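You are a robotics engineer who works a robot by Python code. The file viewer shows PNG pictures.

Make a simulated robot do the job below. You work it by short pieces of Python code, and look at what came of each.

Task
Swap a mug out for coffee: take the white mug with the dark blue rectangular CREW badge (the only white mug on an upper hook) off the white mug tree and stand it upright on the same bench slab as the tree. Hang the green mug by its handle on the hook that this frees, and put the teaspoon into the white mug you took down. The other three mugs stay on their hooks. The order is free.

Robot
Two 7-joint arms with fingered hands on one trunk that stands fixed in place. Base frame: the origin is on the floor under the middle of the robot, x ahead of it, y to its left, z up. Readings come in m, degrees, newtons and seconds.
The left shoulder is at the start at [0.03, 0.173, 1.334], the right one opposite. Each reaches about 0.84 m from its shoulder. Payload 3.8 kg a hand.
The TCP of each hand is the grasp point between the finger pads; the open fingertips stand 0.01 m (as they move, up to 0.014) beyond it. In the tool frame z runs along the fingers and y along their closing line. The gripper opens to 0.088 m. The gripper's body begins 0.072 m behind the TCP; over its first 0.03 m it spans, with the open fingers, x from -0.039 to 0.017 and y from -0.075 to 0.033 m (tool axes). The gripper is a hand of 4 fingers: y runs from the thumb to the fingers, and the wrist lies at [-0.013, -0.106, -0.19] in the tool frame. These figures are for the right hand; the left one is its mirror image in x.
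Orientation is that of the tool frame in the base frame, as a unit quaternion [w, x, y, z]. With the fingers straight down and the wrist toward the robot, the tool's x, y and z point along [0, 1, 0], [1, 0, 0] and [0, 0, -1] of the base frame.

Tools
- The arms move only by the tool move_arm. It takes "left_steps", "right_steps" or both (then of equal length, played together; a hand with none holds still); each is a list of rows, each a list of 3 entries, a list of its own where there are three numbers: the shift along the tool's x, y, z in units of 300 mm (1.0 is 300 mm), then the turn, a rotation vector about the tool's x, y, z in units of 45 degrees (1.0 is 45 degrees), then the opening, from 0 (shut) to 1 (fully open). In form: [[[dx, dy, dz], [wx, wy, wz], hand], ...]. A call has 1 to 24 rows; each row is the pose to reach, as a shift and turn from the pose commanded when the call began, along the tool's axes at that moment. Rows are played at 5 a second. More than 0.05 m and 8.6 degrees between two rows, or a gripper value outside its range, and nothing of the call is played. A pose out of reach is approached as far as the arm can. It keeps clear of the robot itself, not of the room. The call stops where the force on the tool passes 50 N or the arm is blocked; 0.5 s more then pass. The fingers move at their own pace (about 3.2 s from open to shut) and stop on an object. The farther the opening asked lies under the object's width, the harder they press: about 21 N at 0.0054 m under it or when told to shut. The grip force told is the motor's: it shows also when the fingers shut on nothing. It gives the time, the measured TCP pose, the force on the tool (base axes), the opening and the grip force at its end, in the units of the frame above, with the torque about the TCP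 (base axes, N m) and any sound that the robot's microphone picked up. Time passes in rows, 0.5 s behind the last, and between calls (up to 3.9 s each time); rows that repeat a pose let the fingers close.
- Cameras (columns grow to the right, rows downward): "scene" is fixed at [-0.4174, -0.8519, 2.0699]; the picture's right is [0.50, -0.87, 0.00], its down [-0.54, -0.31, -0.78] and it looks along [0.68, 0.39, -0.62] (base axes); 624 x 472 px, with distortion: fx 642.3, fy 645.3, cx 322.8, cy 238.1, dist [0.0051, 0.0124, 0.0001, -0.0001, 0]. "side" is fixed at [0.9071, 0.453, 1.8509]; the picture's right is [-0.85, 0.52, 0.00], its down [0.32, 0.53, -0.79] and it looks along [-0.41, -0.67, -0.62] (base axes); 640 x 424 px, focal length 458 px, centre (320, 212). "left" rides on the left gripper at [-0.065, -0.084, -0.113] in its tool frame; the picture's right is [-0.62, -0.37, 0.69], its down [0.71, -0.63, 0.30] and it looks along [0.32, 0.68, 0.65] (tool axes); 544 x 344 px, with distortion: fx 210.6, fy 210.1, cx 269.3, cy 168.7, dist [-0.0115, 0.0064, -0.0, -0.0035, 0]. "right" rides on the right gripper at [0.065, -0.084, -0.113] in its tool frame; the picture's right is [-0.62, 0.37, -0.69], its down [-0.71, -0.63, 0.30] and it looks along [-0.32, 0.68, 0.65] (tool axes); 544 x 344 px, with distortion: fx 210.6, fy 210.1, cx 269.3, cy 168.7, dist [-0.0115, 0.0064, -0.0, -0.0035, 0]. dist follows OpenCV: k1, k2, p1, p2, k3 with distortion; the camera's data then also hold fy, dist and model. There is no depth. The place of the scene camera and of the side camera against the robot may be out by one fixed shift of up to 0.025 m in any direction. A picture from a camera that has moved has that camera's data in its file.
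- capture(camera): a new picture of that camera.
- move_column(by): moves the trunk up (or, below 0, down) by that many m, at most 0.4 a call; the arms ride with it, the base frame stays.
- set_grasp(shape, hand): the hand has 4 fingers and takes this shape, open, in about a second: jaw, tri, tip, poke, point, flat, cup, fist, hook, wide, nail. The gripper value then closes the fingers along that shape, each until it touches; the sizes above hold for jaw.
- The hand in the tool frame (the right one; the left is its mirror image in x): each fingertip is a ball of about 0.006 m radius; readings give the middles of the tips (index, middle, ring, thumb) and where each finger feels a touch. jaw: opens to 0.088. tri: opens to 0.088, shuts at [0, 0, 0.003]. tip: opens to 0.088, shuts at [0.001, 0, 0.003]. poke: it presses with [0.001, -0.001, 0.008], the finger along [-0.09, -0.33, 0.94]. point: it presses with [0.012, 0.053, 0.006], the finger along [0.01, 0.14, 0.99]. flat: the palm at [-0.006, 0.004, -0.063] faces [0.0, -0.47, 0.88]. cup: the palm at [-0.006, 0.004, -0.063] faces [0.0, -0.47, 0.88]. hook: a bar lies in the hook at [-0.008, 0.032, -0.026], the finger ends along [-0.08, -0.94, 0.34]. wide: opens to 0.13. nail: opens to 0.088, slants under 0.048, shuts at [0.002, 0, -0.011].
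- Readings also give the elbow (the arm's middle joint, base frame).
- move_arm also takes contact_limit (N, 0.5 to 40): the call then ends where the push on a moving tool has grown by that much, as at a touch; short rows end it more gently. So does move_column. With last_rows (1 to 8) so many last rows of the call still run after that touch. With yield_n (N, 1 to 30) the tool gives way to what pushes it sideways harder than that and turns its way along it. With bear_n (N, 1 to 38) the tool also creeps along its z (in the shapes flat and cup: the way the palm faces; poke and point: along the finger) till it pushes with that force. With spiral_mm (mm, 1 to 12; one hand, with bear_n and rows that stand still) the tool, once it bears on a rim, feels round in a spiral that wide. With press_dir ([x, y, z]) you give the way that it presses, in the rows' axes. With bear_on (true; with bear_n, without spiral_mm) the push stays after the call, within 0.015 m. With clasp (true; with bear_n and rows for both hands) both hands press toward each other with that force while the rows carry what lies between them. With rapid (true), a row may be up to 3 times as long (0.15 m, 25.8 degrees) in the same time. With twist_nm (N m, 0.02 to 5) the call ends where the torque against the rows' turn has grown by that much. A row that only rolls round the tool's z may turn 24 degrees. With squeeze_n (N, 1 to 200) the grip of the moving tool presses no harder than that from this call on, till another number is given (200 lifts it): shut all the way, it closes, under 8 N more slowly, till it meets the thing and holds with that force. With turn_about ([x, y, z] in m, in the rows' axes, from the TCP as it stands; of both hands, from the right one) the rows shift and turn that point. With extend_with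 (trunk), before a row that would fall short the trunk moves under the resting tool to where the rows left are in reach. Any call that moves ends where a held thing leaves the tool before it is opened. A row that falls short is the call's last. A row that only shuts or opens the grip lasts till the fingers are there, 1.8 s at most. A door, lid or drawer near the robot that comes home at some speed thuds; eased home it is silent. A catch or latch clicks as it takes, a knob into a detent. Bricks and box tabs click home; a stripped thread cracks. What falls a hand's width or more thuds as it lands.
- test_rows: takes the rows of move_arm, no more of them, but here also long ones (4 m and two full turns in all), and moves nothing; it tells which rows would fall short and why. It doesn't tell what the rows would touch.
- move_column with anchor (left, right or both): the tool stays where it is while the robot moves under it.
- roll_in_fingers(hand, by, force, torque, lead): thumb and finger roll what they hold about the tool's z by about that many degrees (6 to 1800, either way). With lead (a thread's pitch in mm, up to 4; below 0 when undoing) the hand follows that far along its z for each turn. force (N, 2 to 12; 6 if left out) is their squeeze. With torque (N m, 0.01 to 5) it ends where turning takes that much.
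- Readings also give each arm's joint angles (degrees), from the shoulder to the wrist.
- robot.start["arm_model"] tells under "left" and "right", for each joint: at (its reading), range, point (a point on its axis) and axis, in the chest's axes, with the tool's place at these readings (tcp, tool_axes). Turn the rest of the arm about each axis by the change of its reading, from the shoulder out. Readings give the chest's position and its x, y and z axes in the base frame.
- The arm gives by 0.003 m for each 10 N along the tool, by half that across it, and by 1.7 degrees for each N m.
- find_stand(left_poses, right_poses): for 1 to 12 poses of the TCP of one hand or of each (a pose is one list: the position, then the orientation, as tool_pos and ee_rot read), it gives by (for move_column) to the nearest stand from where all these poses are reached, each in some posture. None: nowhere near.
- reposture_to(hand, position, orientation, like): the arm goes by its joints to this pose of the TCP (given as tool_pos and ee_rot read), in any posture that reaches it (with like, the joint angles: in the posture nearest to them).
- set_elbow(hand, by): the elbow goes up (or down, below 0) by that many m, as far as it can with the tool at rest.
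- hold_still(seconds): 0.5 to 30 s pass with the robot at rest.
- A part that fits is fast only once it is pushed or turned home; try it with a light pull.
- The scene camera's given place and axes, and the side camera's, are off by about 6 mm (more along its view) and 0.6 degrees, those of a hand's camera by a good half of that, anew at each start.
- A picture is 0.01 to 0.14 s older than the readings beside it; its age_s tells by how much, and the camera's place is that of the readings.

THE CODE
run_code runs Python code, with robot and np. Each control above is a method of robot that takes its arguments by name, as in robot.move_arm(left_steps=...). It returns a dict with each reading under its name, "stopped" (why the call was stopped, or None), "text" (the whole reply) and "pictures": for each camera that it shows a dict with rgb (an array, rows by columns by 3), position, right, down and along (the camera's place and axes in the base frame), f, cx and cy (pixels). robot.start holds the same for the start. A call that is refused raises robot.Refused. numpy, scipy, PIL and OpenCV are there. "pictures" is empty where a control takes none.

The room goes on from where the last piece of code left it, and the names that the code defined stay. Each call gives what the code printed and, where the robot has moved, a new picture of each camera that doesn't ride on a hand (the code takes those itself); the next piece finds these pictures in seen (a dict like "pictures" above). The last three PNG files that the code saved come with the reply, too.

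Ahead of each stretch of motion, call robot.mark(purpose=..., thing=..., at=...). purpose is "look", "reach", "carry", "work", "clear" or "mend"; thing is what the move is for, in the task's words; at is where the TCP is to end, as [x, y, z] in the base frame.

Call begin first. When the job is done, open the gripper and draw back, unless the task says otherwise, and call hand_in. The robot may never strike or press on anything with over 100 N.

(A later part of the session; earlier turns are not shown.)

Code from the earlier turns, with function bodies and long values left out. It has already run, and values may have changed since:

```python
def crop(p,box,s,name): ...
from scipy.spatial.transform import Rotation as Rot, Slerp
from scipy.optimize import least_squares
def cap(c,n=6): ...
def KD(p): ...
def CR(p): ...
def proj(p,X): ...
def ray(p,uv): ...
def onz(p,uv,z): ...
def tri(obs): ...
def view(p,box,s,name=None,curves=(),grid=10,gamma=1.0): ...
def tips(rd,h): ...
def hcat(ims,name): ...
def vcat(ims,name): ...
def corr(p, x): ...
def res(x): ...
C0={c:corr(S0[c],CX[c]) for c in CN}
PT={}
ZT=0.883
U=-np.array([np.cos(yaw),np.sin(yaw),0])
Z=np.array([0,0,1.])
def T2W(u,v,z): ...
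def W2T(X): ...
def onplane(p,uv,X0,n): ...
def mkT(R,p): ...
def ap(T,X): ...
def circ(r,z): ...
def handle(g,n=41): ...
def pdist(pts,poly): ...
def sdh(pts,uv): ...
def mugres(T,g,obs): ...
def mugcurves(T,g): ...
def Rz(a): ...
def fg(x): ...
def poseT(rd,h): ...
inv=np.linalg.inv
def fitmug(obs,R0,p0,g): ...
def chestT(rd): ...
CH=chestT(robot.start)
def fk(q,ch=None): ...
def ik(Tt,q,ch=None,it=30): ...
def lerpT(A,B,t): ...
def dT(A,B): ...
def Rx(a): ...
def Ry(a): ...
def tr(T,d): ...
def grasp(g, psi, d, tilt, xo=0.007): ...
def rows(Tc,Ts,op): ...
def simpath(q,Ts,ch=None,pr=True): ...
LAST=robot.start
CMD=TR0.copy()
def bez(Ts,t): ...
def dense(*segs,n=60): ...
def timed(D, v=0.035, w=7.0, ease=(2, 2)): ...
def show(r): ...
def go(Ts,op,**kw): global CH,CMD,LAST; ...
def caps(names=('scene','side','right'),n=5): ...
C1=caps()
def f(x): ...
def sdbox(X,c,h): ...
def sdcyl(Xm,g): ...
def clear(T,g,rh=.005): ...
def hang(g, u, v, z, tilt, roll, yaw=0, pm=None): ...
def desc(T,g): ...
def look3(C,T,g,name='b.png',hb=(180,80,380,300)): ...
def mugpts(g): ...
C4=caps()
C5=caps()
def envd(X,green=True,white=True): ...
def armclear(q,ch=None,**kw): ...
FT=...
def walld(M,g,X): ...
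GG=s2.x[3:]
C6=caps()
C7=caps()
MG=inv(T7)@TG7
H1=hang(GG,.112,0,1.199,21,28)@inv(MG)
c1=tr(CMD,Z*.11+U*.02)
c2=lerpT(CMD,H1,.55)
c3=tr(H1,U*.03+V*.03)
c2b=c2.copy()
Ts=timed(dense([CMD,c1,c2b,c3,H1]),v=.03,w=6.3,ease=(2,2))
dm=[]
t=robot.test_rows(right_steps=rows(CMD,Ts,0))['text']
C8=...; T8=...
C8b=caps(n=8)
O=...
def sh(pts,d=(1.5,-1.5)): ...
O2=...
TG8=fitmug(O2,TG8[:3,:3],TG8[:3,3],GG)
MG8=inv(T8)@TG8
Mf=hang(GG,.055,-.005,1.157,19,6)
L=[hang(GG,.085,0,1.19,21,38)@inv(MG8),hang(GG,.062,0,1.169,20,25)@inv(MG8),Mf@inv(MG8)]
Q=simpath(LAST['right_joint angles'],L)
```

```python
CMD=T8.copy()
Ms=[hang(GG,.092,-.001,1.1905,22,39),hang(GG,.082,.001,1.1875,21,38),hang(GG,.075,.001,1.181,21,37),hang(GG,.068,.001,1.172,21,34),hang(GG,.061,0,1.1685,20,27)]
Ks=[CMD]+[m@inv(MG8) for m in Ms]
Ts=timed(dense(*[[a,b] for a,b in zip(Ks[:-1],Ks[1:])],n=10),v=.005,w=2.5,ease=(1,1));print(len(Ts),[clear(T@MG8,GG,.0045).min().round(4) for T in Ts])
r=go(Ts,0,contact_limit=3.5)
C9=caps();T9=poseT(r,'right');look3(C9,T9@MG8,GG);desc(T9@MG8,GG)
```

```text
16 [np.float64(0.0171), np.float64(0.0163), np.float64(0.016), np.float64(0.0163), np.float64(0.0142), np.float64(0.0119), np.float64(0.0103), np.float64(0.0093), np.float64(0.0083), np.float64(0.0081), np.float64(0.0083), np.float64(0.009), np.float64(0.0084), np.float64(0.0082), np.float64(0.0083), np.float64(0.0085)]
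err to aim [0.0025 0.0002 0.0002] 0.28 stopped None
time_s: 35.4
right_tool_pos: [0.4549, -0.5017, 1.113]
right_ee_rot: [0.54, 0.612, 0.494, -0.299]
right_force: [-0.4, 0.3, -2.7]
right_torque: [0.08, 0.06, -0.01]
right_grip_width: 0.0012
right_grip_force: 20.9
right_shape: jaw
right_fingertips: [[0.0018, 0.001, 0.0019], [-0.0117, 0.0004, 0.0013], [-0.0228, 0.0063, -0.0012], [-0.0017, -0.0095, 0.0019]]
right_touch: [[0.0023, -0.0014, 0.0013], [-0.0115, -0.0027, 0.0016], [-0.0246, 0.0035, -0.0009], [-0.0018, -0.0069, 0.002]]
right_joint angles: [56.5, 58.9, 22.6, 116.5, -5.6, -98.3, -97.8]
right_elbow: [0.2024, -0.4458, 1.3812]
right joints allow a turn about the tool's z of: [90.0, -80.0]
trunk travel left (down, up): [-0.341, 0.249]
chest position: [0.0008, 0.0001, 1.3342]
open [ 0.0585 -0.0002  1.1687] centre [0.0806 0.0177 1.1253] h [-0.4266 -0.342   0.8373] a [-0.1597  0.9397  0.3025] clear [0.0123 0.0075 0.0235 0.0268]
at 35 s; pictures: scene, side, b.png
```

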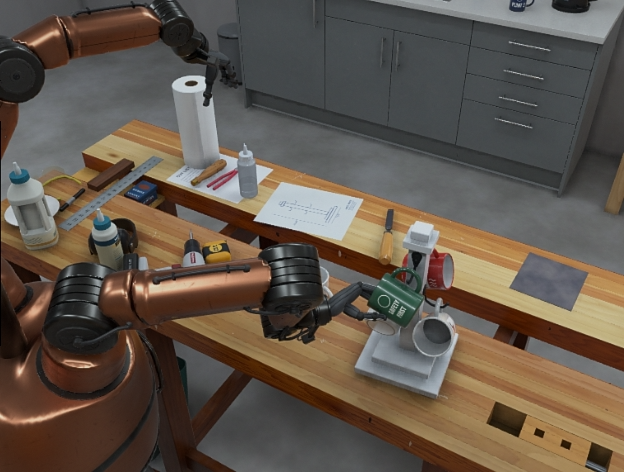

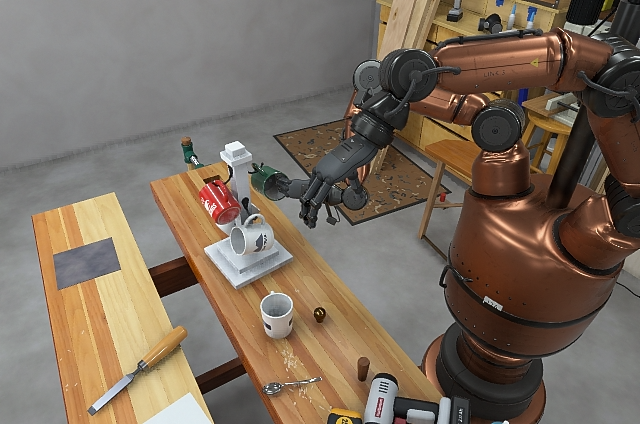

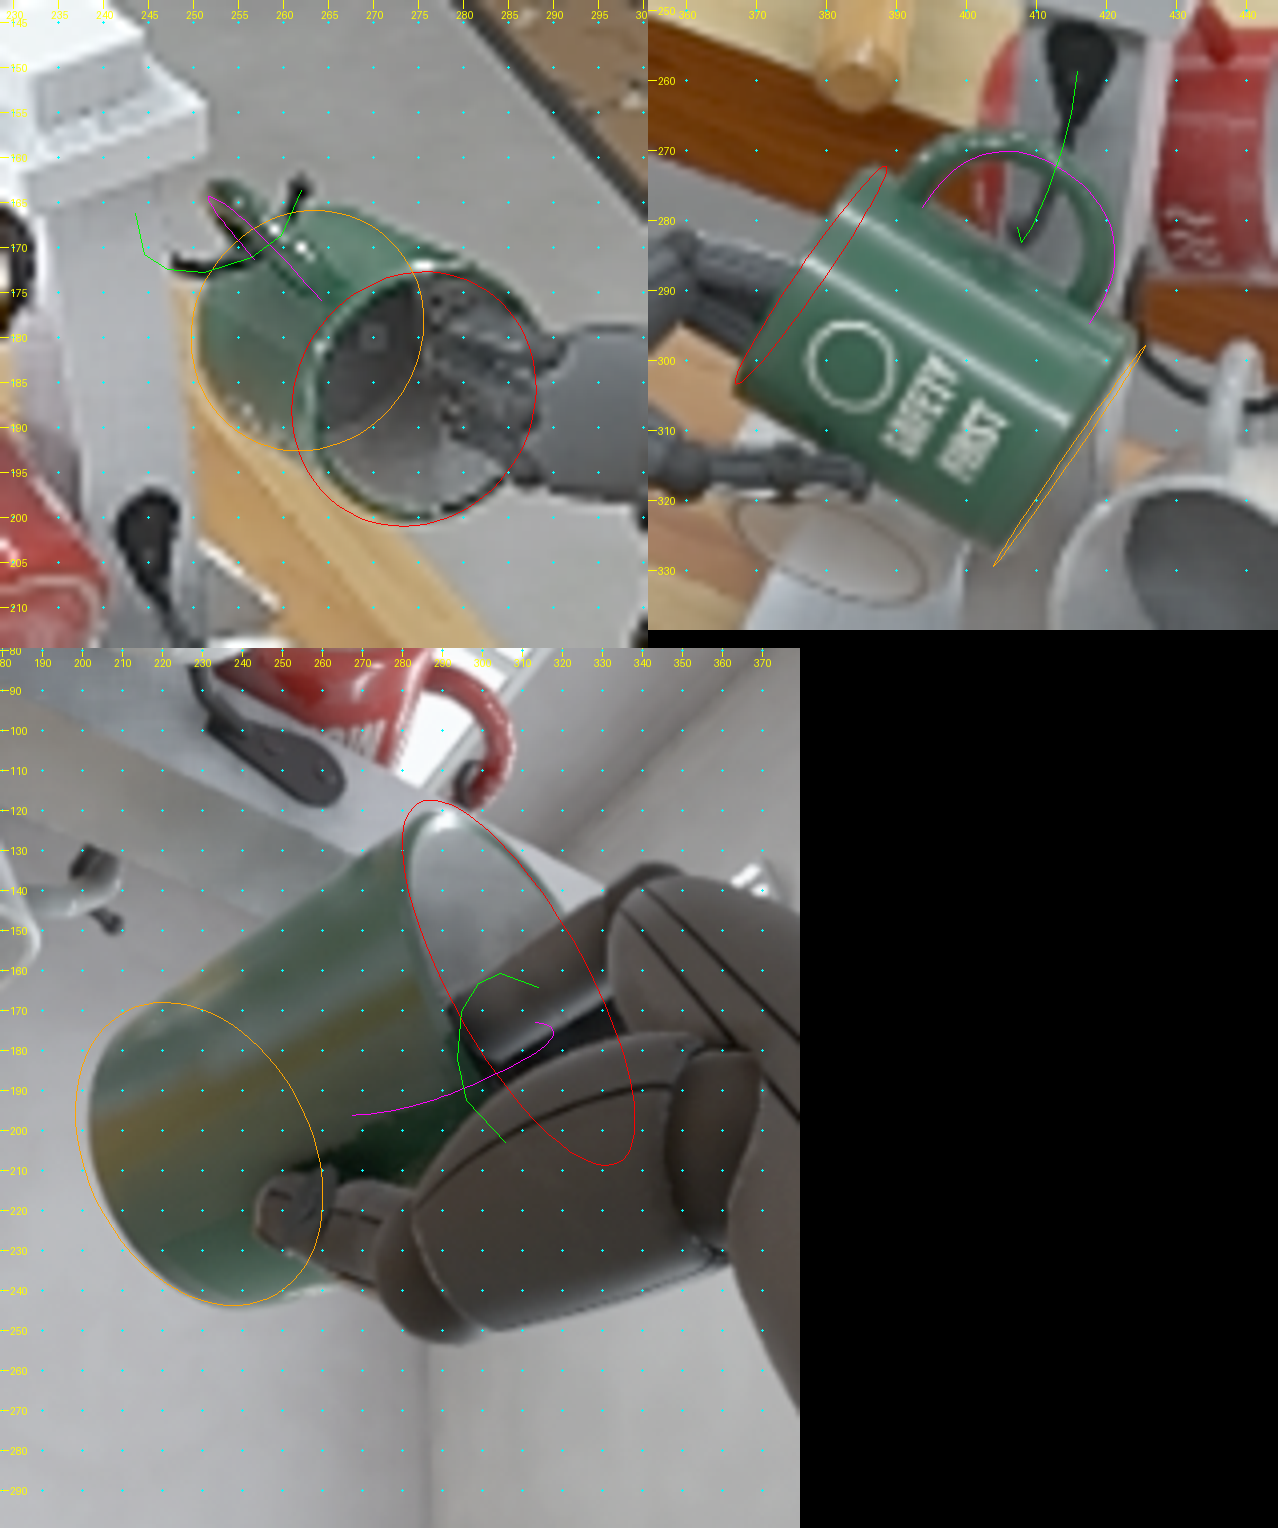

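```python
O=[(C9['side'],'rim',[(262,187),(263.7,179.5),(269,173.5),(276,171.2),(283,173),(265.3,196.5),(274,200.3),(282,198)]),
(C9['side'],'sil',[(250.5,178),(252,185.5),(256,190.5),(266,165.5)]),
(C9['scene'],'sil',[(386.5,271.5),(366.3,304),(376,286),(390,319.5),(403,327),(414,312.5),(424.3,296),(420.5,292),(403,281.3)])]+\
2*[(C9['scene'],'han',[(392,276),(394.5,272.3),(399,269.8),(404,269),(410,270.2),(415,273.7),(418.5,278.5),(419.3,284),(418,289),(416,291.5)]),
(C9['side'],'han',[(264,173.5),(260,169),(256.5,165.5),(253,164)])]
TG9=fitmug(O,(T9@MG8)[:3,:3],(T9@MG8)[:3,3],GG);desc(TG9,GG);MG9=inv(T9)@TG9
CMD=T9.copy()
Ms=[hang(GG,.0565,-.003,1.163,18.5,12),hang(GG,.056,-.005,1.158,18,6),hang(GG,.056,-.005,1.148,18,6)]
Ks=[CMD]+[m@inv(MG9) for m in Ms]
Ts=timed(dense(*[[a,b] for a,b in zip(Ks[:-1],Ks[1:])],n=10),v=.0045,w=2.5,ease=(1,2));print(len(Ts),[clear(T@MG9,GG,.0045)[:3].round(4) for T in Ts])
t=robot.test_rows(right_steps=rows(CMD,Ts,0))['text'];print(t)
if t.startswith('every') and dT(TG9,T9@MG8)[0]<.008:
    r=go(Ts,0,contact_limit=3)
    C10=caps();T10=poseT(r,'right');look3(C10,T10@MG9,GG);desc(T10@MG9,GG)
```

```text
rms 0.3105943685062466
open [0.06   0.004  1.1734] centre [0.0814 0.02   1.1288] h [-0.4129 -0.305   0.8582] a [-0.12    0.9523  0.2807] clear [0.0148 0.0051 0.0253 0.0289]
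13 [array([0.0156, 0.0055, 0.024 ]), array([0.0151, 0.0065, 0.0216]), array([0.0143, 0.0075, 0.0193]), array([0.0133, 0.0086, 0.017 ]), array([0.0122, 0.0096, 0.0148]), array([0.011 , 0.0107, 0.0125]), array([0.0095, 0.012 , 0.0103]), array([0.008 , 0.0134, 0.0082]), array([0.0064, 0.0149, 0.0062]), array([0.0038, 0.0173, 0.0048]), array([-0.0006,  0.0214,  0.0048]), array([-0.0035,  0.0242,  0.0048]), array([-0.005 ,  0.0255,  0.0048])]
every row is in reach
right fingertips at the last pose, as now bent (base frame): [[0.485, -0.508, 1.073], [0.477, -0.511, 1.083], [0.473, -0.512, 1.095], [0.475, -0.509, 1.069]]
err to aim [-0.0008 -0.0003  0.005 ] 0.38 stopped stopped in row 13 (right hand): the force on the tool changed by as much as was asked; the commanded pose now lies on the row's line, as far along as the tool got
time_s: 38.4
right_tool_pos: [0.4822, -0.5071, 1.0797]
right_ee_rot: [0.601, 0.666, 0.401, -0.186]
right_force: [1.4, 0.3, -0.9]
right_torque: [0.04, 0.07, -0.01]
right_grip_width: 0.0021
right_grip_force: 20.7
right_shape: jaw
right_fingertips: [[0.0018, 0.001, 0.0019], [-0.0097, 0.001, 0.0004], [-0.0243, 0.0062, 0.0005], [-0.0016, -0.01, 0.0016]]
right_touch: [[0.0033, -0.0024, 0.0024], [-0.0074, -0.0031, 0.0008], [-0.0254, 0.0019, -0.0016], [-0.0022, -0.0064, 0.0021]]
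right_joint angles: [56.5, 71.9, 23.2, 101.2, -15.0, -105.5, -85.0]
right_elbow: [0.2176, -0.4394, 1.3086]
right joints allow a turn about the tool's z of: [90.0, -110.0]
trunk travel left (down, up): [-0.337, 0.253]
chest position: [0.001, -0.0003, 1.3298]
stopped in row 13 (right hand): the force on the tool changed by as much as was asked; the commanded pose now lies on the row's line, as far along as the tool got
open [ 0.0564 -0.0049  1.1529] centre [0.0618 0.0111 1.1038] h [-0.1049 -0.307   0.9459] a [-0.0291  0.9517  0.3056] clear [-0.0005  0.0209  0.0054  0.0315]
at 38 s; pictures: scene, side, b.png
```

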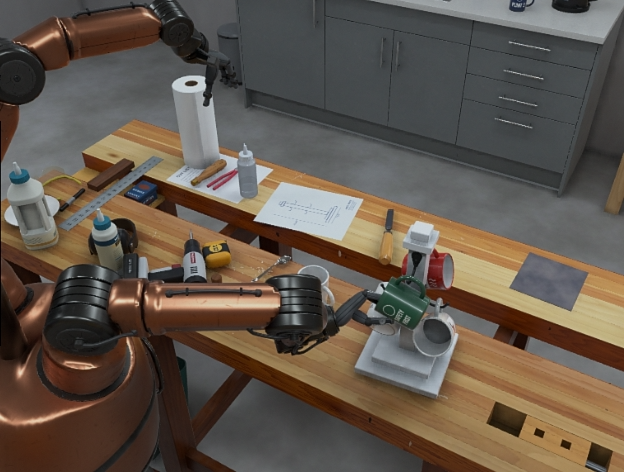

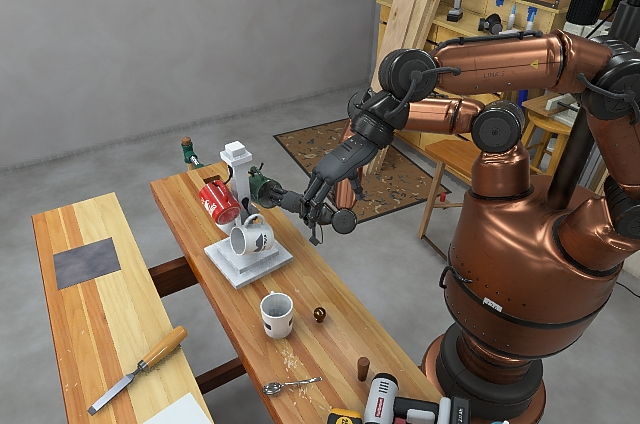

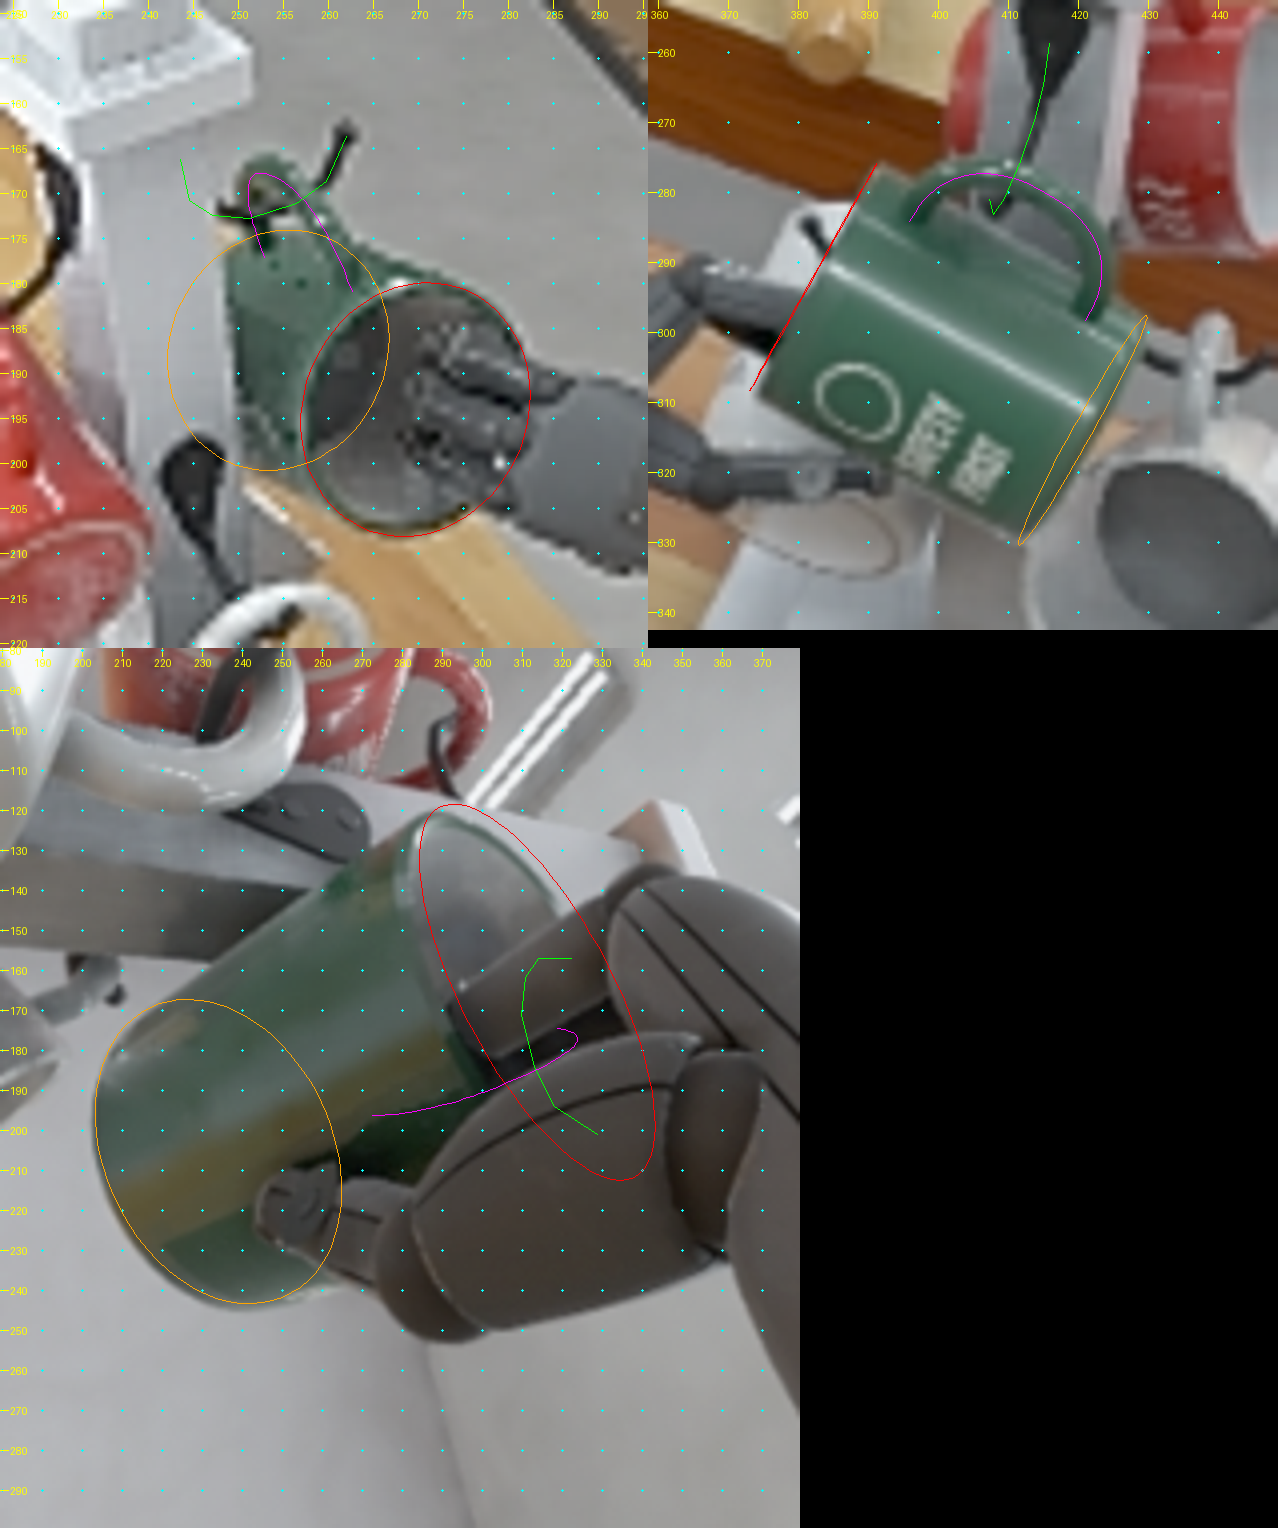

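```python
TGh=T10@MG9;TGr=hang(GG,.0555,-.005,1.153,17,2)
out=tr(CMD,TGh[:3,2]*.062-U*.003);out[:3,:3]=out[:3,:3]@Rx(9)
Ts=timed(dense([CMD,out]),v=.016,ease=(2,1))
print([((walld(TGh,GG,ap(T,FT)).min()-.007).round(3),(walld(TGr,GG,ap(T,FT)).min()-.007).round(3)) for T in Ts])
Q=simpath(LAST['right_joint angles'],[out]);print(armclear(Q[0],green=False))
t=robot.test_rows(right_steps=rows(CMD,Ts,.35))['text'];print(t)
if t.startswith('every'):
    robot.mark(purpose='clear',thing='green mug',at=list(map(float,out[:3,3])))
    r=go([CMD]+Ts,.35)
    C11=caps();look3(C11,TGr,GG,hb=(130,80,380,300))
```

```text
[(np.float64(0.008), np.float64(0.003)), (np.float64(0.008), np.float64(0.004)), (np.float64(0.008), np.float64(0.005)), (np.float64(0.008), np.float64(0.006)), (np.float64(0.011), np.float64(0.012)), (np.float64(0.015), np.float64(0.017))]
[  53.   72.   32.  109.   -3. -113.  -92.] 0.0 tcp [ 0.48  -0.448  1.099] elb [ 0.24 -0.42  1.32] wr [ 0.368 -0.261  1.102]
['fore-bench 0.177', 'wrist-bench 0.161', 'flange-mount 0.135', 'cam-bench 0.117', 'palm-hookL 0.082']
every row is in reach
right fingertips at the last pose, as now bent (base frame): [[0.483, -0.449, 1.098], [0.476, -0.451, 1.106], [0.47, -0.456, 1.12], [0.472, -0.449, 1.093]]
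err to aim [-0.0001  0.0018  0.0022] 0.25 stopped None
time_s: 41.0
right_tool_pos: [0.4798, -0.4461, 1.1008]
right_ee_rot: [0.548, 0.711, 0.385, -0.215]
right_force: [-0.8, 0.1, 0.3]
right_torque: [0.0, -0.02, -0.01]
right_grip_width: 0.0323
right_grip_force: 0.0
right_shape: jaw
right_fingertips: [[0.006, 0.0208, 0.0025], [-0.0086, 0.022, 0.0029], [-0.0245, 0.0216, -0.0002], [-0.0004, -0.0223, 0.0024]]
right_joint angles: [52.2, 71.3, 31.0, 109.5, -2.8, -113.5, -91.4]
right_elbow: [0.237, -0.4226, 1.3174]
right joints allow a turn about the tool's z of: [0.0, -90.0]
trunk travel left (down, up): [-0.337, 0.253]
chest position: [0.0008, -0.0001, 1.3298]
at 41 s; pictures: scene, side, b.png
```

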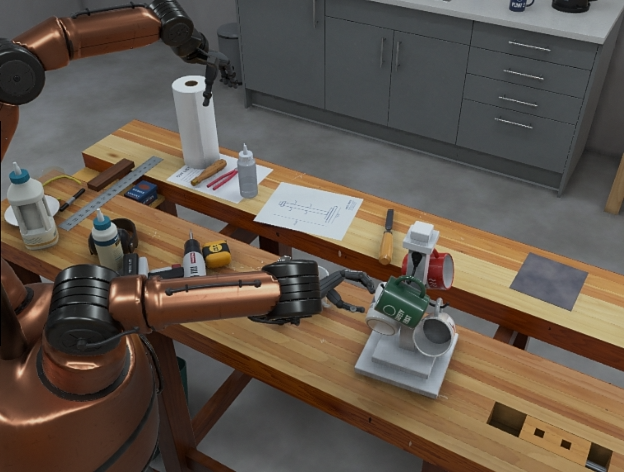

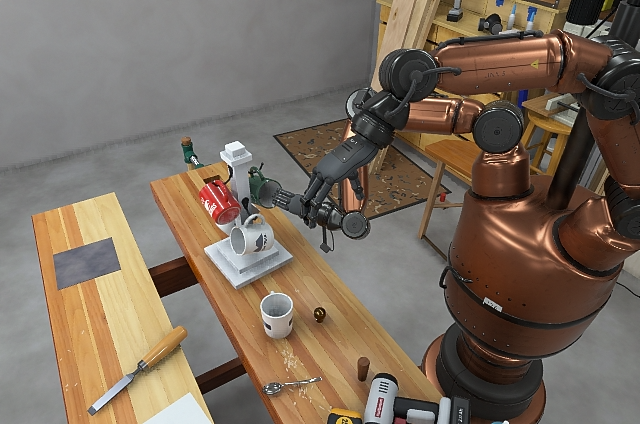

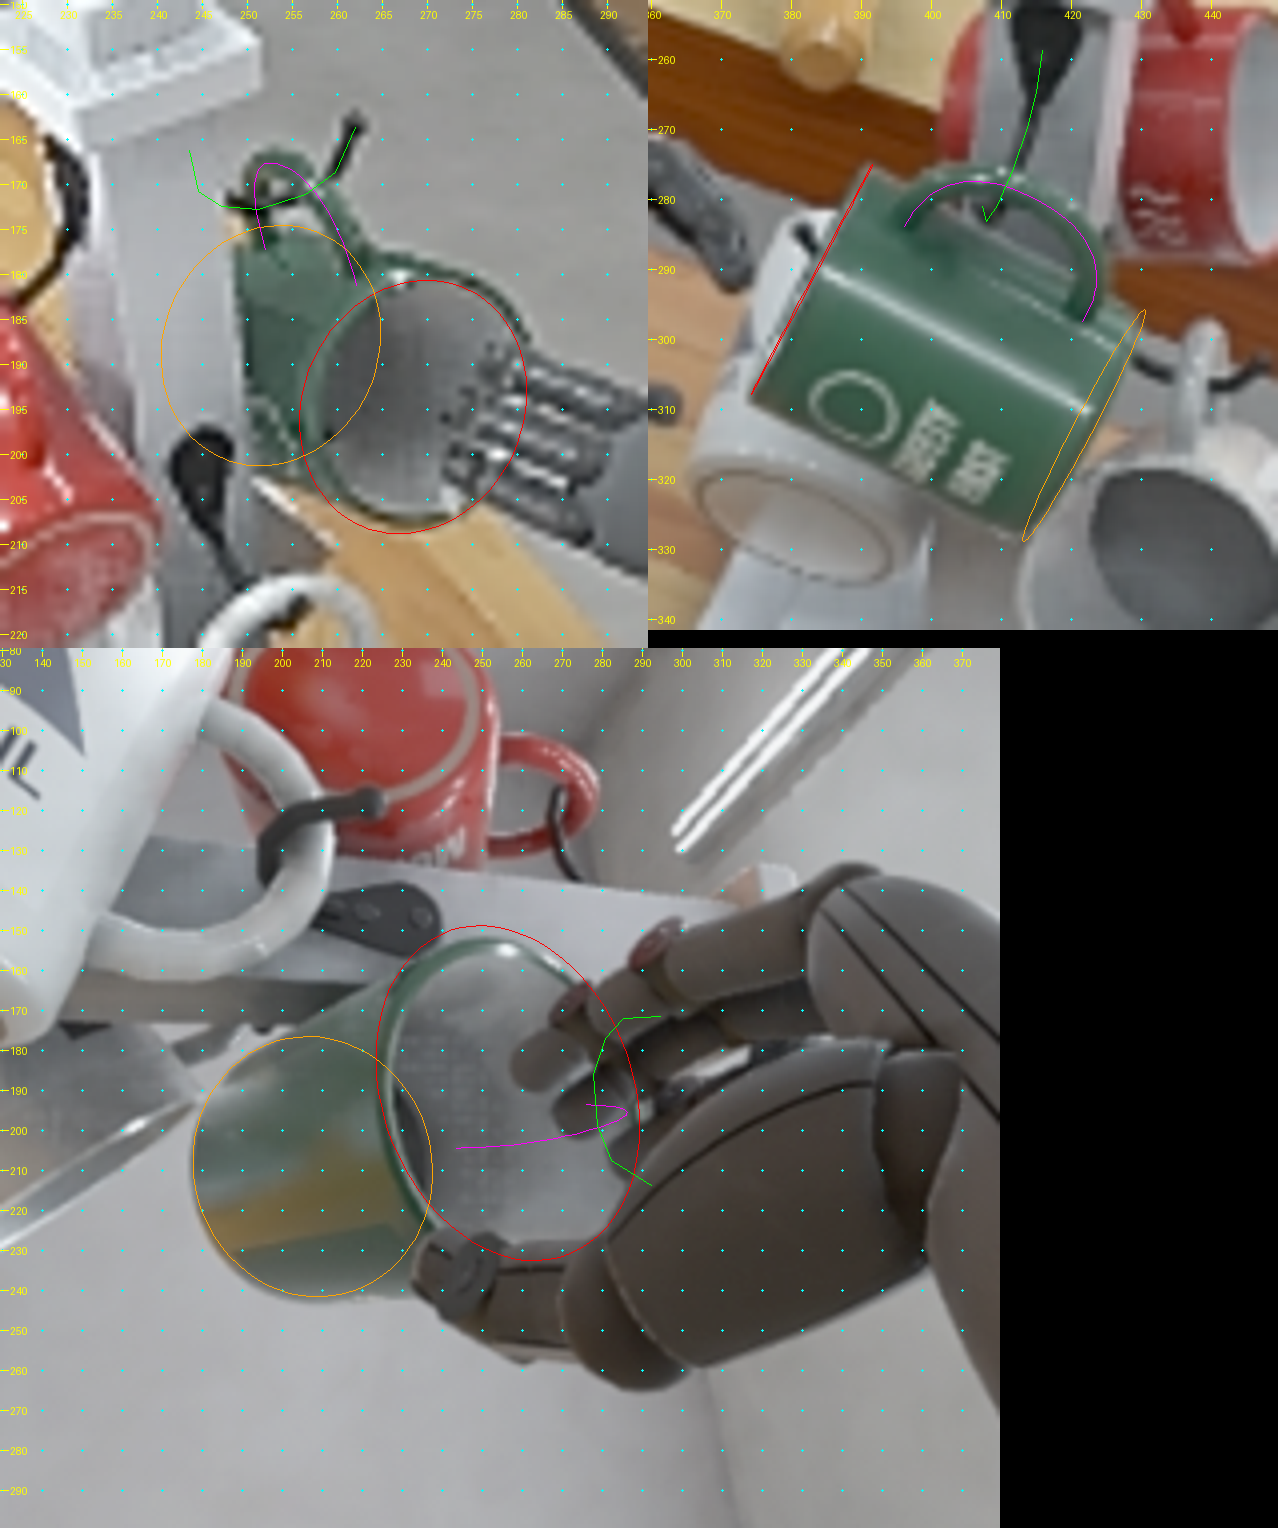

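```python
CL=caps(('left','side','scene'),8)
SP=np.array([PT['sp_end'],PT['sp_tip']])
def around(p,X,m,s,cv=(),grid=5,gamma=1):
    uv=proj(p,X);a=(uv.min(0)-m).astype(int);b=(uv.max(0)+m).astype(int);return view(p,(a[0],a[1],b[0],b[1]),s,None,cv,grid,gamma)
cv=[([x],'red') for x in SP]
vcat([around(CL['side'],SP,12,14,cv),hcat([around(CL['scene'],SP,10,10,cv),around(CL['left'],SP,10,10,cv)],None)],'a.png')
for C in (C1,C4,C5,C6,C7): print(proj(C['right'],SP))
hcat([view(C4['right'],(0,0,250,200),3,None,cv,20),around(C6['right'],SP,10,10,cv)],'b.png')
```

```text
[[  1781.8459 -16790.3906]
 [   310.8946   -360.6727]]
[[-73.8848  95.6157]
 [143.104   41.1153]]
[[-83.0459  55.9942]
 [151.5962  32.064 ]]
[[263.564  124.0227]
 [302.2373 162.9705]]
[[289.2105 107.3785]
 [327.672  151.1289]]
at 41 s; pictures: a.png, b.png
```

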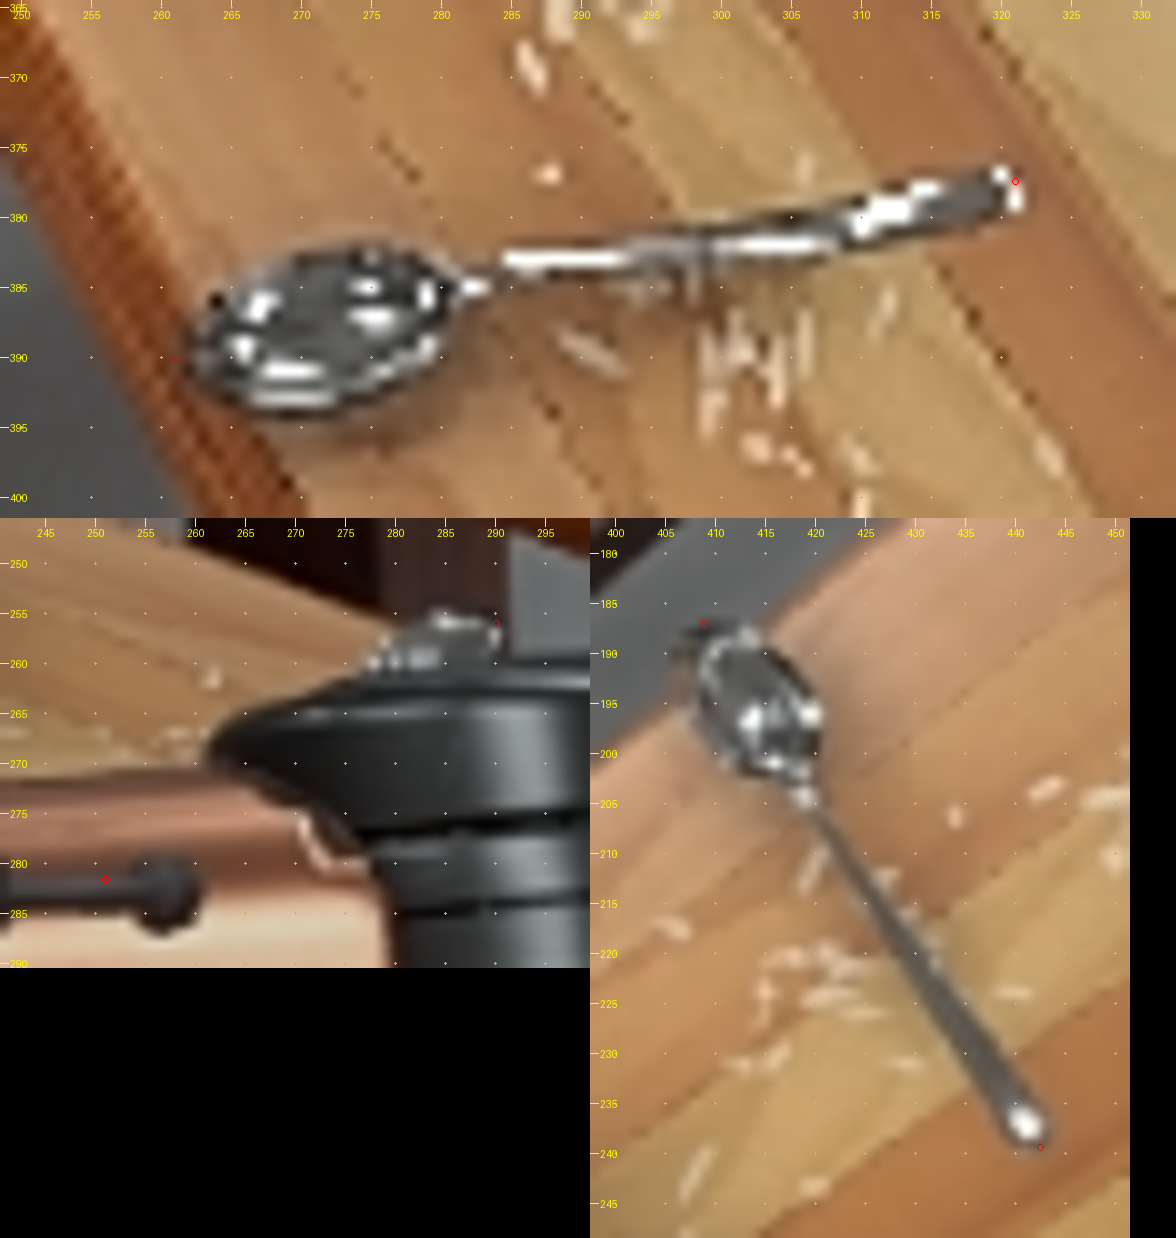

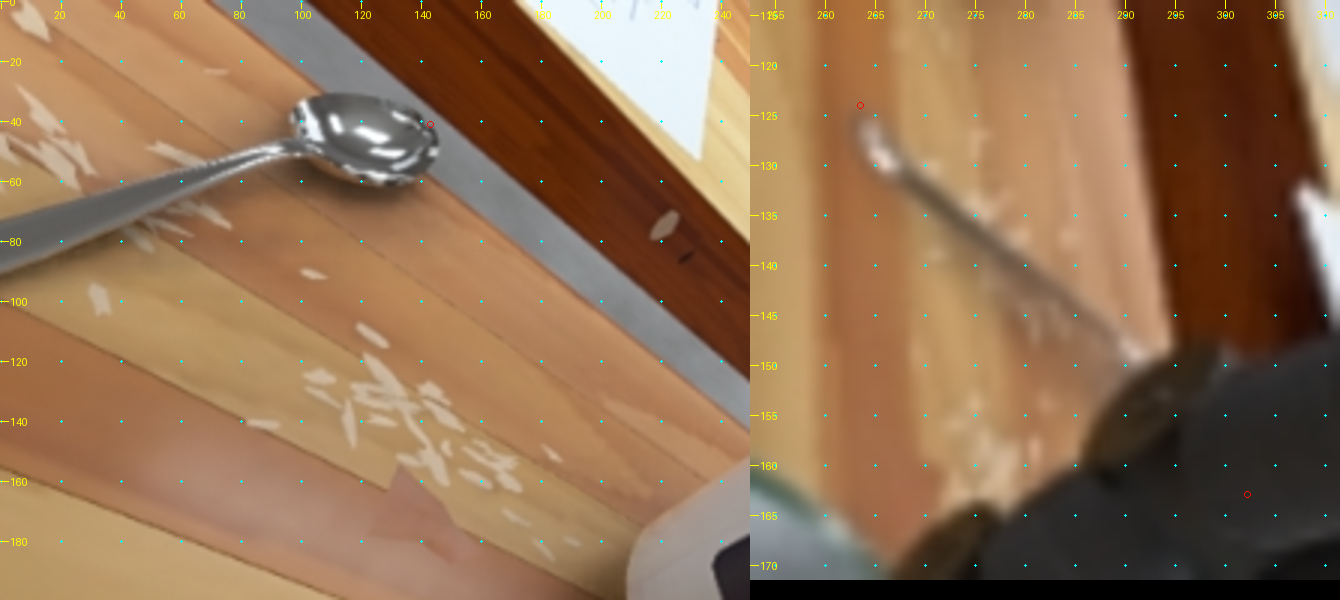

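```python
SO=[(CL['side'],[(321.7,377.8),(315,379),(310,380.3),(305,381.3),(300,382),(295,382.4),(290,382.8),(285,383.3),(281,385)]),
(CL['left'],[(442.7,239.5),(440,235.3),(436.3,230),(432.7,224.5),(428.7,218.7),(425,213),(421.3,207.7),(418.7,203.7)]),
(C6['right'],sh([(263.5,125),(264.5,128.5),(267,130.8),(272,134.5),(278,139),(285,144.3),(291,149)],(1,-1))),
(C0['scene'],[(250.5,281),(255,279.2),(260,275.3),(266,270.3),(272,265.3),(276,262)]),
(C0['right'],[(73.5,59.5),(80,59.5),(90,58.5),(100,57.3),(110,56.3)])]
ss=np.array([.006,.015,.03,.05,.07,.083])
def spl(x):
    d=np.array([np.cos(x[1]),np.sin(x[1]),0]);return np.array([PT['sp_end'][0],x[0],0])+ss[:,None]*d+x[2:,None]*Z
def fs(x):
    X=spl(x);r=[pdist(proj(p,X),np.array(pl,float)) for p,pl in SO]
    r.append(.5*pdist(proj(C4['right'],X[3:]),np.array(sh([(-10,84.5),(0,81),(20,74),(40,67),(60,59.5),(80,51.7),(90,49),(100,48)]))))
    return np.concatenate(r)
s3=least_squares(fs,np.r_[-.0587,np.radians(-16.3),.885,.885,.887,.89,.893,.895],x_scale=.003);print(s3.x,np.degrees(s3.x[1]),np.sqrt(np.mean(s3.fun**2)));SL=spl(s3.x);print(SL)
SD=np.array([np.cos(s3.x[1]),np.sin(s3.x[1]),0]);SN=np.cross(Z,SD);SE=np.array([PT['sp_end'][0],s3.x[0],ZT])
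for a,b,z in [((0,72),(0,90),.889),((40,61.5),(40,73),.891),((80,48),(80,55.5),.894)]:
    A,B=onz(C4['right'],a,z),onz(C4['right'],b,z);print('s',((A+B)/2-SE)@SD,'w',(A-B)@SN)
for a,b,z in [((438,236.5),(442.3,233.7),.885),((433.3,228.7),(437,226.7),.886),((408,197.5),(418.5,191.5),.89)]:
    A,B=onz(CL['left'],a,z),onz(CL['left'],b,z);print('s',((A+B)/2-SE)@SD,'w',(A-B)@SN)
Rs=np.c_[-SD,SN,-Z]
def pq(T):
    q=Rot.from_matrix(T[:3,:3]).as_quat();return list(map(float,np.r_[T[:3,3],q[3],q[:3]]))
for sg in (.03,.045):
    Tsg=mkT(Rs,SE+SD*sg+Z*.005);print(Tsg[:3,3],robot.find_stand(right_poses=[pq(Tsg)])['text'].split('\n')[0])
    for dz in (0,-.1,-.16):
        simpath(LAST['right_joint angles'],[Tsg],tr(CH,Z*dz))
```

```text
[-0.0586 -0.2737  0.8842  0.8834  0.8856  0.8888  0.8935  0.8959] -15.679254227113377 0.2273783993172633
[[ 0.5951 -0.0602  0.8842]
 [ 0.6038 -0.0626  0.8834]
 [ 0.6182 -0.0667  0.8856]
 [ 0.6375 -0.0721  0.8888]
 [ 0.6567 -0.0775  0.8935]
 [ 0.6692 -0.081   0.8959]]
s 0.02483166291917138 w 0.008902289913914823
s 0.04637739540460961 w 0.006428275139325814
s 0.07486225860651399 w 0.004826005097543877
s 0.009991448997484791 w 0.010740679692464611
s 0.02791257338517608 w 0.008951202074325879
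s 0.11752614895718624 w 0.02830967325007511
[ 0.6182 -0.0667  0.888 ] by: -0.2
[  8. 106.  -2.  13.  23.  55. -96.] 0.0003 tcp [ 0.618 -0.067  0.888] elb [ 0.33 -0.17  1.2 ] wr [ 0.601 -0.172  1.078]
[   1.   80.  -11.   50.   38.   47. -104.] 0.0 tcp [ 0.618 -0.067  0.888] elb [ 0.35 -0.19  1.25] wr [ 0.602 -0.172  1.078]
[  -5.   73.  -18.   57.   45.   50. -104.] 0.0001 tcp [ 0.618 -0.067  0.888] elb [ 0.35 -0.18  1.24] wr [ 0.602 -0.172  1.078]
[ 0.6326 -0.0707  0.888 ] by: -0.2
[   6.   97.   -5.   18.   30.   47. -102.] 0.0142 tcp [ 0.633 -0.071  0.888] elb [ 0.34 -0.18  1.25] wr [ 0.626 -0.186  1.148]
[   1.   84.  -13.   41.   38.   51. -101.] 0.0 tcp [ 0.633 -0.071  0.888] elb [ 0.35 -0.18  1.22] wr [ 0.616 -0.176  1.078]
[  -5.   76.  -20.   49.   45.   54. -102.] 0.0 tcp [ 0.633 -0.071  0.888] elb [ 0.35 -0.18  1.22] wr [ 0.616 -0.176  1.078]
at 41 s; pictures: scene, side
```

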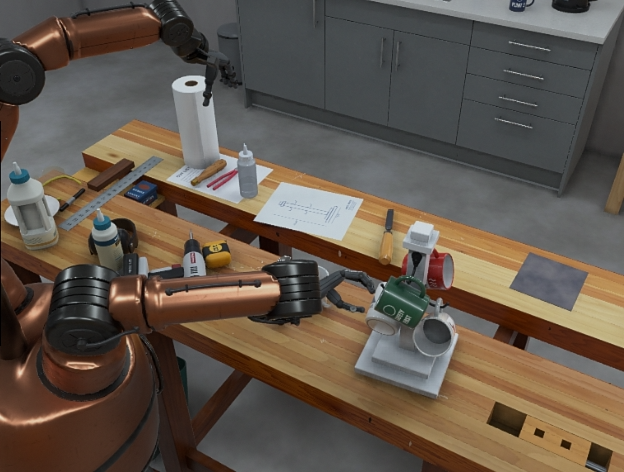

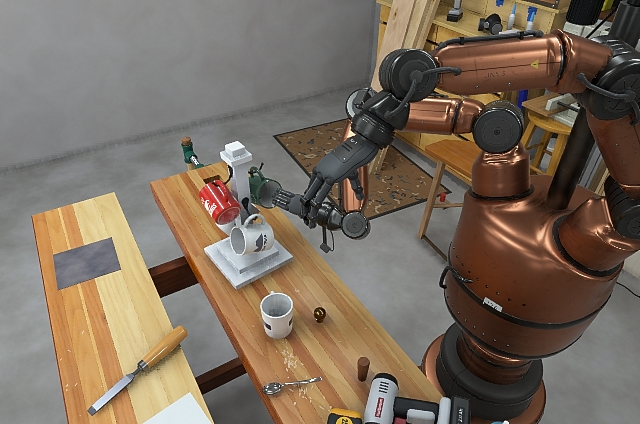

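```python
CMD=poseT(LAST,'right')
SG=.032
Tsg=mkT(Rs,SE+SD*SG+Z*.0);Tsg=tr(Tsg,-Rs[:,0]*.002)
DZ=-.13
Tov=tr(Tsg,Z*(.045-DZ))
c1=tr(lerpT(CMD,Tov,.33),[0,0,0]);c1[:3,3]=CMD[:3,3]+[.0,.13,.02]
c2=lerpT(CMD,Tov,.7);c2[:3,3]=[.56,-.14,1.11]
Ts=timed(dense([CMD,c1,c2,Tov]),v=.04,w=7.6,ease=(2,2));print(len(Ts),dT(CMD,Tov))
Q=simpath(LAST['right_joint angles'],Ts,pr=False)
for T,q in zip(Ts,Q):
    X=ap(T,[[0,.055,.005],[0,-.055,.005],[-.03,.05,0],[0,0,.008]]);d=envd(X,green=False);d['g']=sdcyl(ap(inv(TGr),X),GG);k=min(d,key=lambda k:d[k].min())
    print(T[:3,3].round(3),q.round(),k,d[k].min().round(3),armclear(q,green=False)[1:4])
print(robot.test_rows(right_steps=rows(CMD,Ts,.3))['text'])
X=ap(CMD,[[0,.055,.008],[0,-.057,.008],[-.039,.055,.008],[.02,.055,.008]]);print(ap(inv(TGh),X)[:,2]-GG[1],{k:v.min().round(3) for k,v in envd(X,green=False).items()})
```

```text
19 (np.float64(0.40644159938986546), np.float64(122.84893664795834))
[ 0.48  -0.438  1.102] [  52.   70.   31.  112.   -2. -113.  -92.] g 0.024 ['wrist-bench 0.169', 'flange-mount 0.145', 'cam-bench 0.123']
[ 0.481 -0.423  1.104] [  52.   68.   32.  116.   -2. -110.  -93.] g 0.039 ['wrist-bench 0.183', 'flange-mount 0.160', 'cam-knob 0.130']
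[ 0.483 -0.399  1.107] [  52.   65.   32.  121.   -0. -106.  -95.] g 0.063 ['wrist-bench 0.204', 'flange-mount 0.180', 'cam-knob 0.142']
[ 0.487 -0.374  1.108] [  51.   63.   34.  125.    1. -101.  -97.] g 0.086 ['wrist-bench 0.224', 'flange-mount 0.197', 'cam-knob 0.157']
[ 0.492 -0.35   1.11 ] [ 51.  60.  35. 128.   4. -95. -99.] hookL 0.108 ['wrist-bench 0.242', 'flange-mount 0.213', 'cam-knob 0.172']
[ 0.498 -0.325  1.11 ] [  50.   58.   37.  129.    7.  -88. -101.] hookL 0.128 ['wrist-bench 0.260', 'flange-hookL 0.225', 'cam-knob 0.186']
[ 0.505 -0.301  1.11 ] [  49.   56.   39.  130.   10.  -80. -103.] hookL 0.148 ['wrist-knob 0.273', 'flange-white 0.232', 'cam-knob 0.200']
[ 0.513 -0.276  1.109] [  48.   54.   41.  129.   14.  -72. -105.] white 0.146 ['wrist-knob 0.282', 'flange-white 0.234', 'cam-knob 0.212']
[ 0.521 -0.252  1.108] [  46.   53.   42.  127.   18.  -63. -108.] white 0.14 ['wrist-post 0.282', 'flange-white 0.234', 'cam-knob 0.222']
[ 0.531 -0.228  1.106] [  45.   52.   42.  125.   22.  -54. -112.] white 0.134 ['wrist-post 0.277', 'flange-white 0.233', 'cam-knob 0.230']
[ 0.541 -0.205  1.103] [  42.   52.   42.  121.   28.  -45. -117.] white 0.13 ['wrist-post 0.270', 'flange-white 0.230', 'cam-knob 0.237']
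[ 0.551 -0.182  1.099] [  38.   51.   40.  116.   35.  -35. -123.] white 0.127 ['wrist-post 0.264', 'flange-white 0.226', 'cam-knob 0.241']
[ 0.562 -0.16   1.095] [  32.   51.   35.  110.   46.  -24. -130.] white 0.126 ['wrist-post 0.259', 'flange-white 0.221', 'cam-knob 0.243']
[ 0.574 -0.139  1.089] [  21.   50.   22.  102.   62.  -10. -141.] white 0.125 ['wrist-post 0.255', 'flange-white 0.215', 'cam-white 0.239']
[ 0.586 -0.119  1.083] [  -4.   52.  -11.   94.   69.   15. -134.] white 0.12 ['wrist-post 0.253', 'flange-white 0.209', 'cam-white 0.232']
[ 0.598 -0.1    1.076] [  -9.   58.  -20.   84.   61.   29. -121.] white 0.116 ['wrist-white 0.244', 'flange-white 0.201', 'cam-white 0.223']
[ 0.61  -0.083  1.068] [ -10.   65.  -23.   72.   55.   41. -113.] white 0.113 ['wrist-white 0.232', 'flange-white 0.193', 'cam-white 0.212']
[ 0.618 -0.073  1.061] [  -9.   70.  -24.   62.   52.   49. -108.] white 0.113 ['wrist-white 0.224', 'flange-white 0.188', 'cam-white 0.204']
[ 0.622 -0.068  1.058] [  -8.   73.  -25.   56.   51.   53. -105.] white 0.113 ['wrist-white 0.220', 'flange-white 0.185', 'cam-white 0.200']
every row is in reach
right fingertips at the last pose, as now bent (base frame): [[0.625, -0.048, 1.054], [0.639, -0.052, 1.054], [0.653, -0.056, 1.057], [0.618, -0.091, 1.055]]
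[0.0159 0.0133 0.015  0.0163] {'post': np.float64(0.05), 'base': np.float64(0.157), 'hook': np.float64(0.053), 'hookL': np.float64(0.042), 'mount': np.float64(0.04), 'lowR': np.float64(0.127), 'knob': np.float64(0.278), 'bench': np.float64(0.18), 'dowel': np.float64(0.45), 'white': np.float64(0.23)}
at 41 s; pictures: scene, side
```

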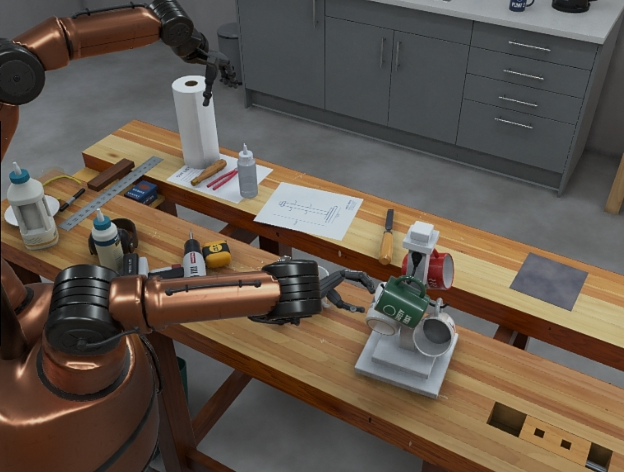

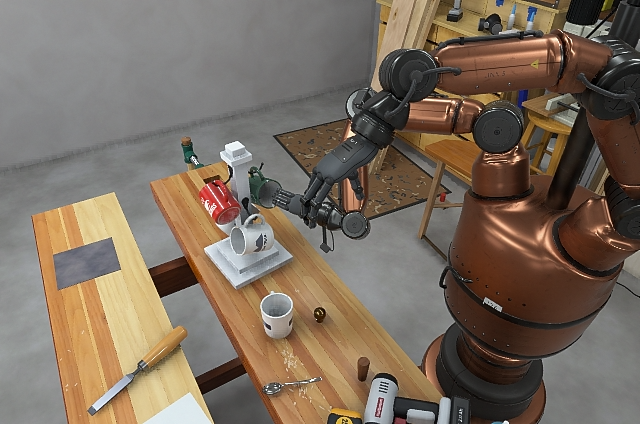

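```python
D=dense([CMD,c1,c2,Tov],n=80)
robot.mark(purpose='reach',thing='teaspoon',at=list(map(float,Tsg[:3,3])))
r=go(timed(D[:15],v=.04,w=7.6,ease=(1,1)),.35)
r=robot.set_grasp(shape='nail',hand='right');show(r)
Ts=timed(D[14:],v=.04,w=7.2,ease=(1,2))
r=go(Ts,np.interp(np.arange(len(Ts)),[0,len(Ts)-4],[.93,.25]))
print(tips(r,'right'))
```

```text
err to aim [ 0.0006 -0.002  -0.0017] 0.52 stopped None
time_s: 42.2
right_tool_pos: [0.4874, -0.3755, 1.1068]
right_ee_rot: [0.482, 0.656, 0.549, -0.19]
right_force: [0.1, 0.3, -0.3]
right_torque: [0.02, 0.03, 0.02]
right_grip_width: 0.0323
right_grip_force: 0.0
right_shape: jaw
right_fingertips: [[0.006, 0.0208, 0.0025], [-0.0086, 0.022, 0.0029], [-0.0245, 0.0216, -0.0002], [-0.0004, -0.0223, 0.0024]]
right_joint angles: [51.2, 63.6, 33.7, 124.2, 1.1, -101.2, -96.9]
right_elbow: [0.2343, -0.421, 1.3657]
right joints allow a turn about the tool's z of: [20.0, -80.0]
trunk travel left (down, up): [-0.337, 0.253]
chest position: [-0.0, 0.0, 1.3312]
time_s: 43.1
right_tool_pos: [0.4874, -0.3758, 1.1066]
right_ee_rot: [0.482, 0.657, 0.549, -0.19]
right_force: [-0.5, -1.0, 0.2]
right_torque: [0.0, 0.0, -0.01]
right_grip_width: 0.0787
right_grip_force: 0.1
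right_shape: nail
right_fingertips: [[-0.0003, 0.0482, 0.0017], [-0.008, -0.0026, -0.0385], [-0.0204, -0.0056, -0.0444], [-0.0003, -0.0488, 0.0018]]
right_joint angles: [51.2, 63.6, 33.7, 124.1, 1.1, -101.2, -96.9]
right_elbow: [0.2365, -0.4231, 1.3653]
trunk travel left (down, up): [-0.337, 0.253]
chest position: [0.0001, 0.0, 1.3313]
err to aim [ 0.0021 -0.0035 -0.0016] 0.58 stopped None
time_s: 47.0
right_tool_pos: [0.6241, -0.0713, 1.0564]
right_ee_rot: [0.0, 0.141, 0.99, -0.002]
right_force: [0.2, 0.2, 0.2]
right_torque: [-0.04, -0.02, -0.01]
right_grip_width: 0.0231
right_grip_force: 0.0
right_shape: nail
right_fingertips: [[0.0026, 0.0165, -0.0113], [-0.0072, -0.0029, -0.0393], [-0.0212, -0.0061, -0.0471], [0.001, -0.0187, -0.012]]
right_joint angles: [-8.0, 73.4, -24.9, 55.3, 51.1, 53.5, -105.0]
right_elbow: [0.3488, -0.1655, 1.3948]
right joints allow a turn about the tool's z of: [160.0, -20.0]
trunk travel left (down, up): [-0.337, 0.253]
chest position: [0.0005, 0.0004, 1.3298]
[[ 0.6262 -0.0547  1.0676]
 [ 0.6302 -0.0759  1.0957]
 [ 0.6428 -0.0829  1.1035]
 [ 0.6179 -0.0889  1.0685]]
at 47 s; pictures: scene, side
```

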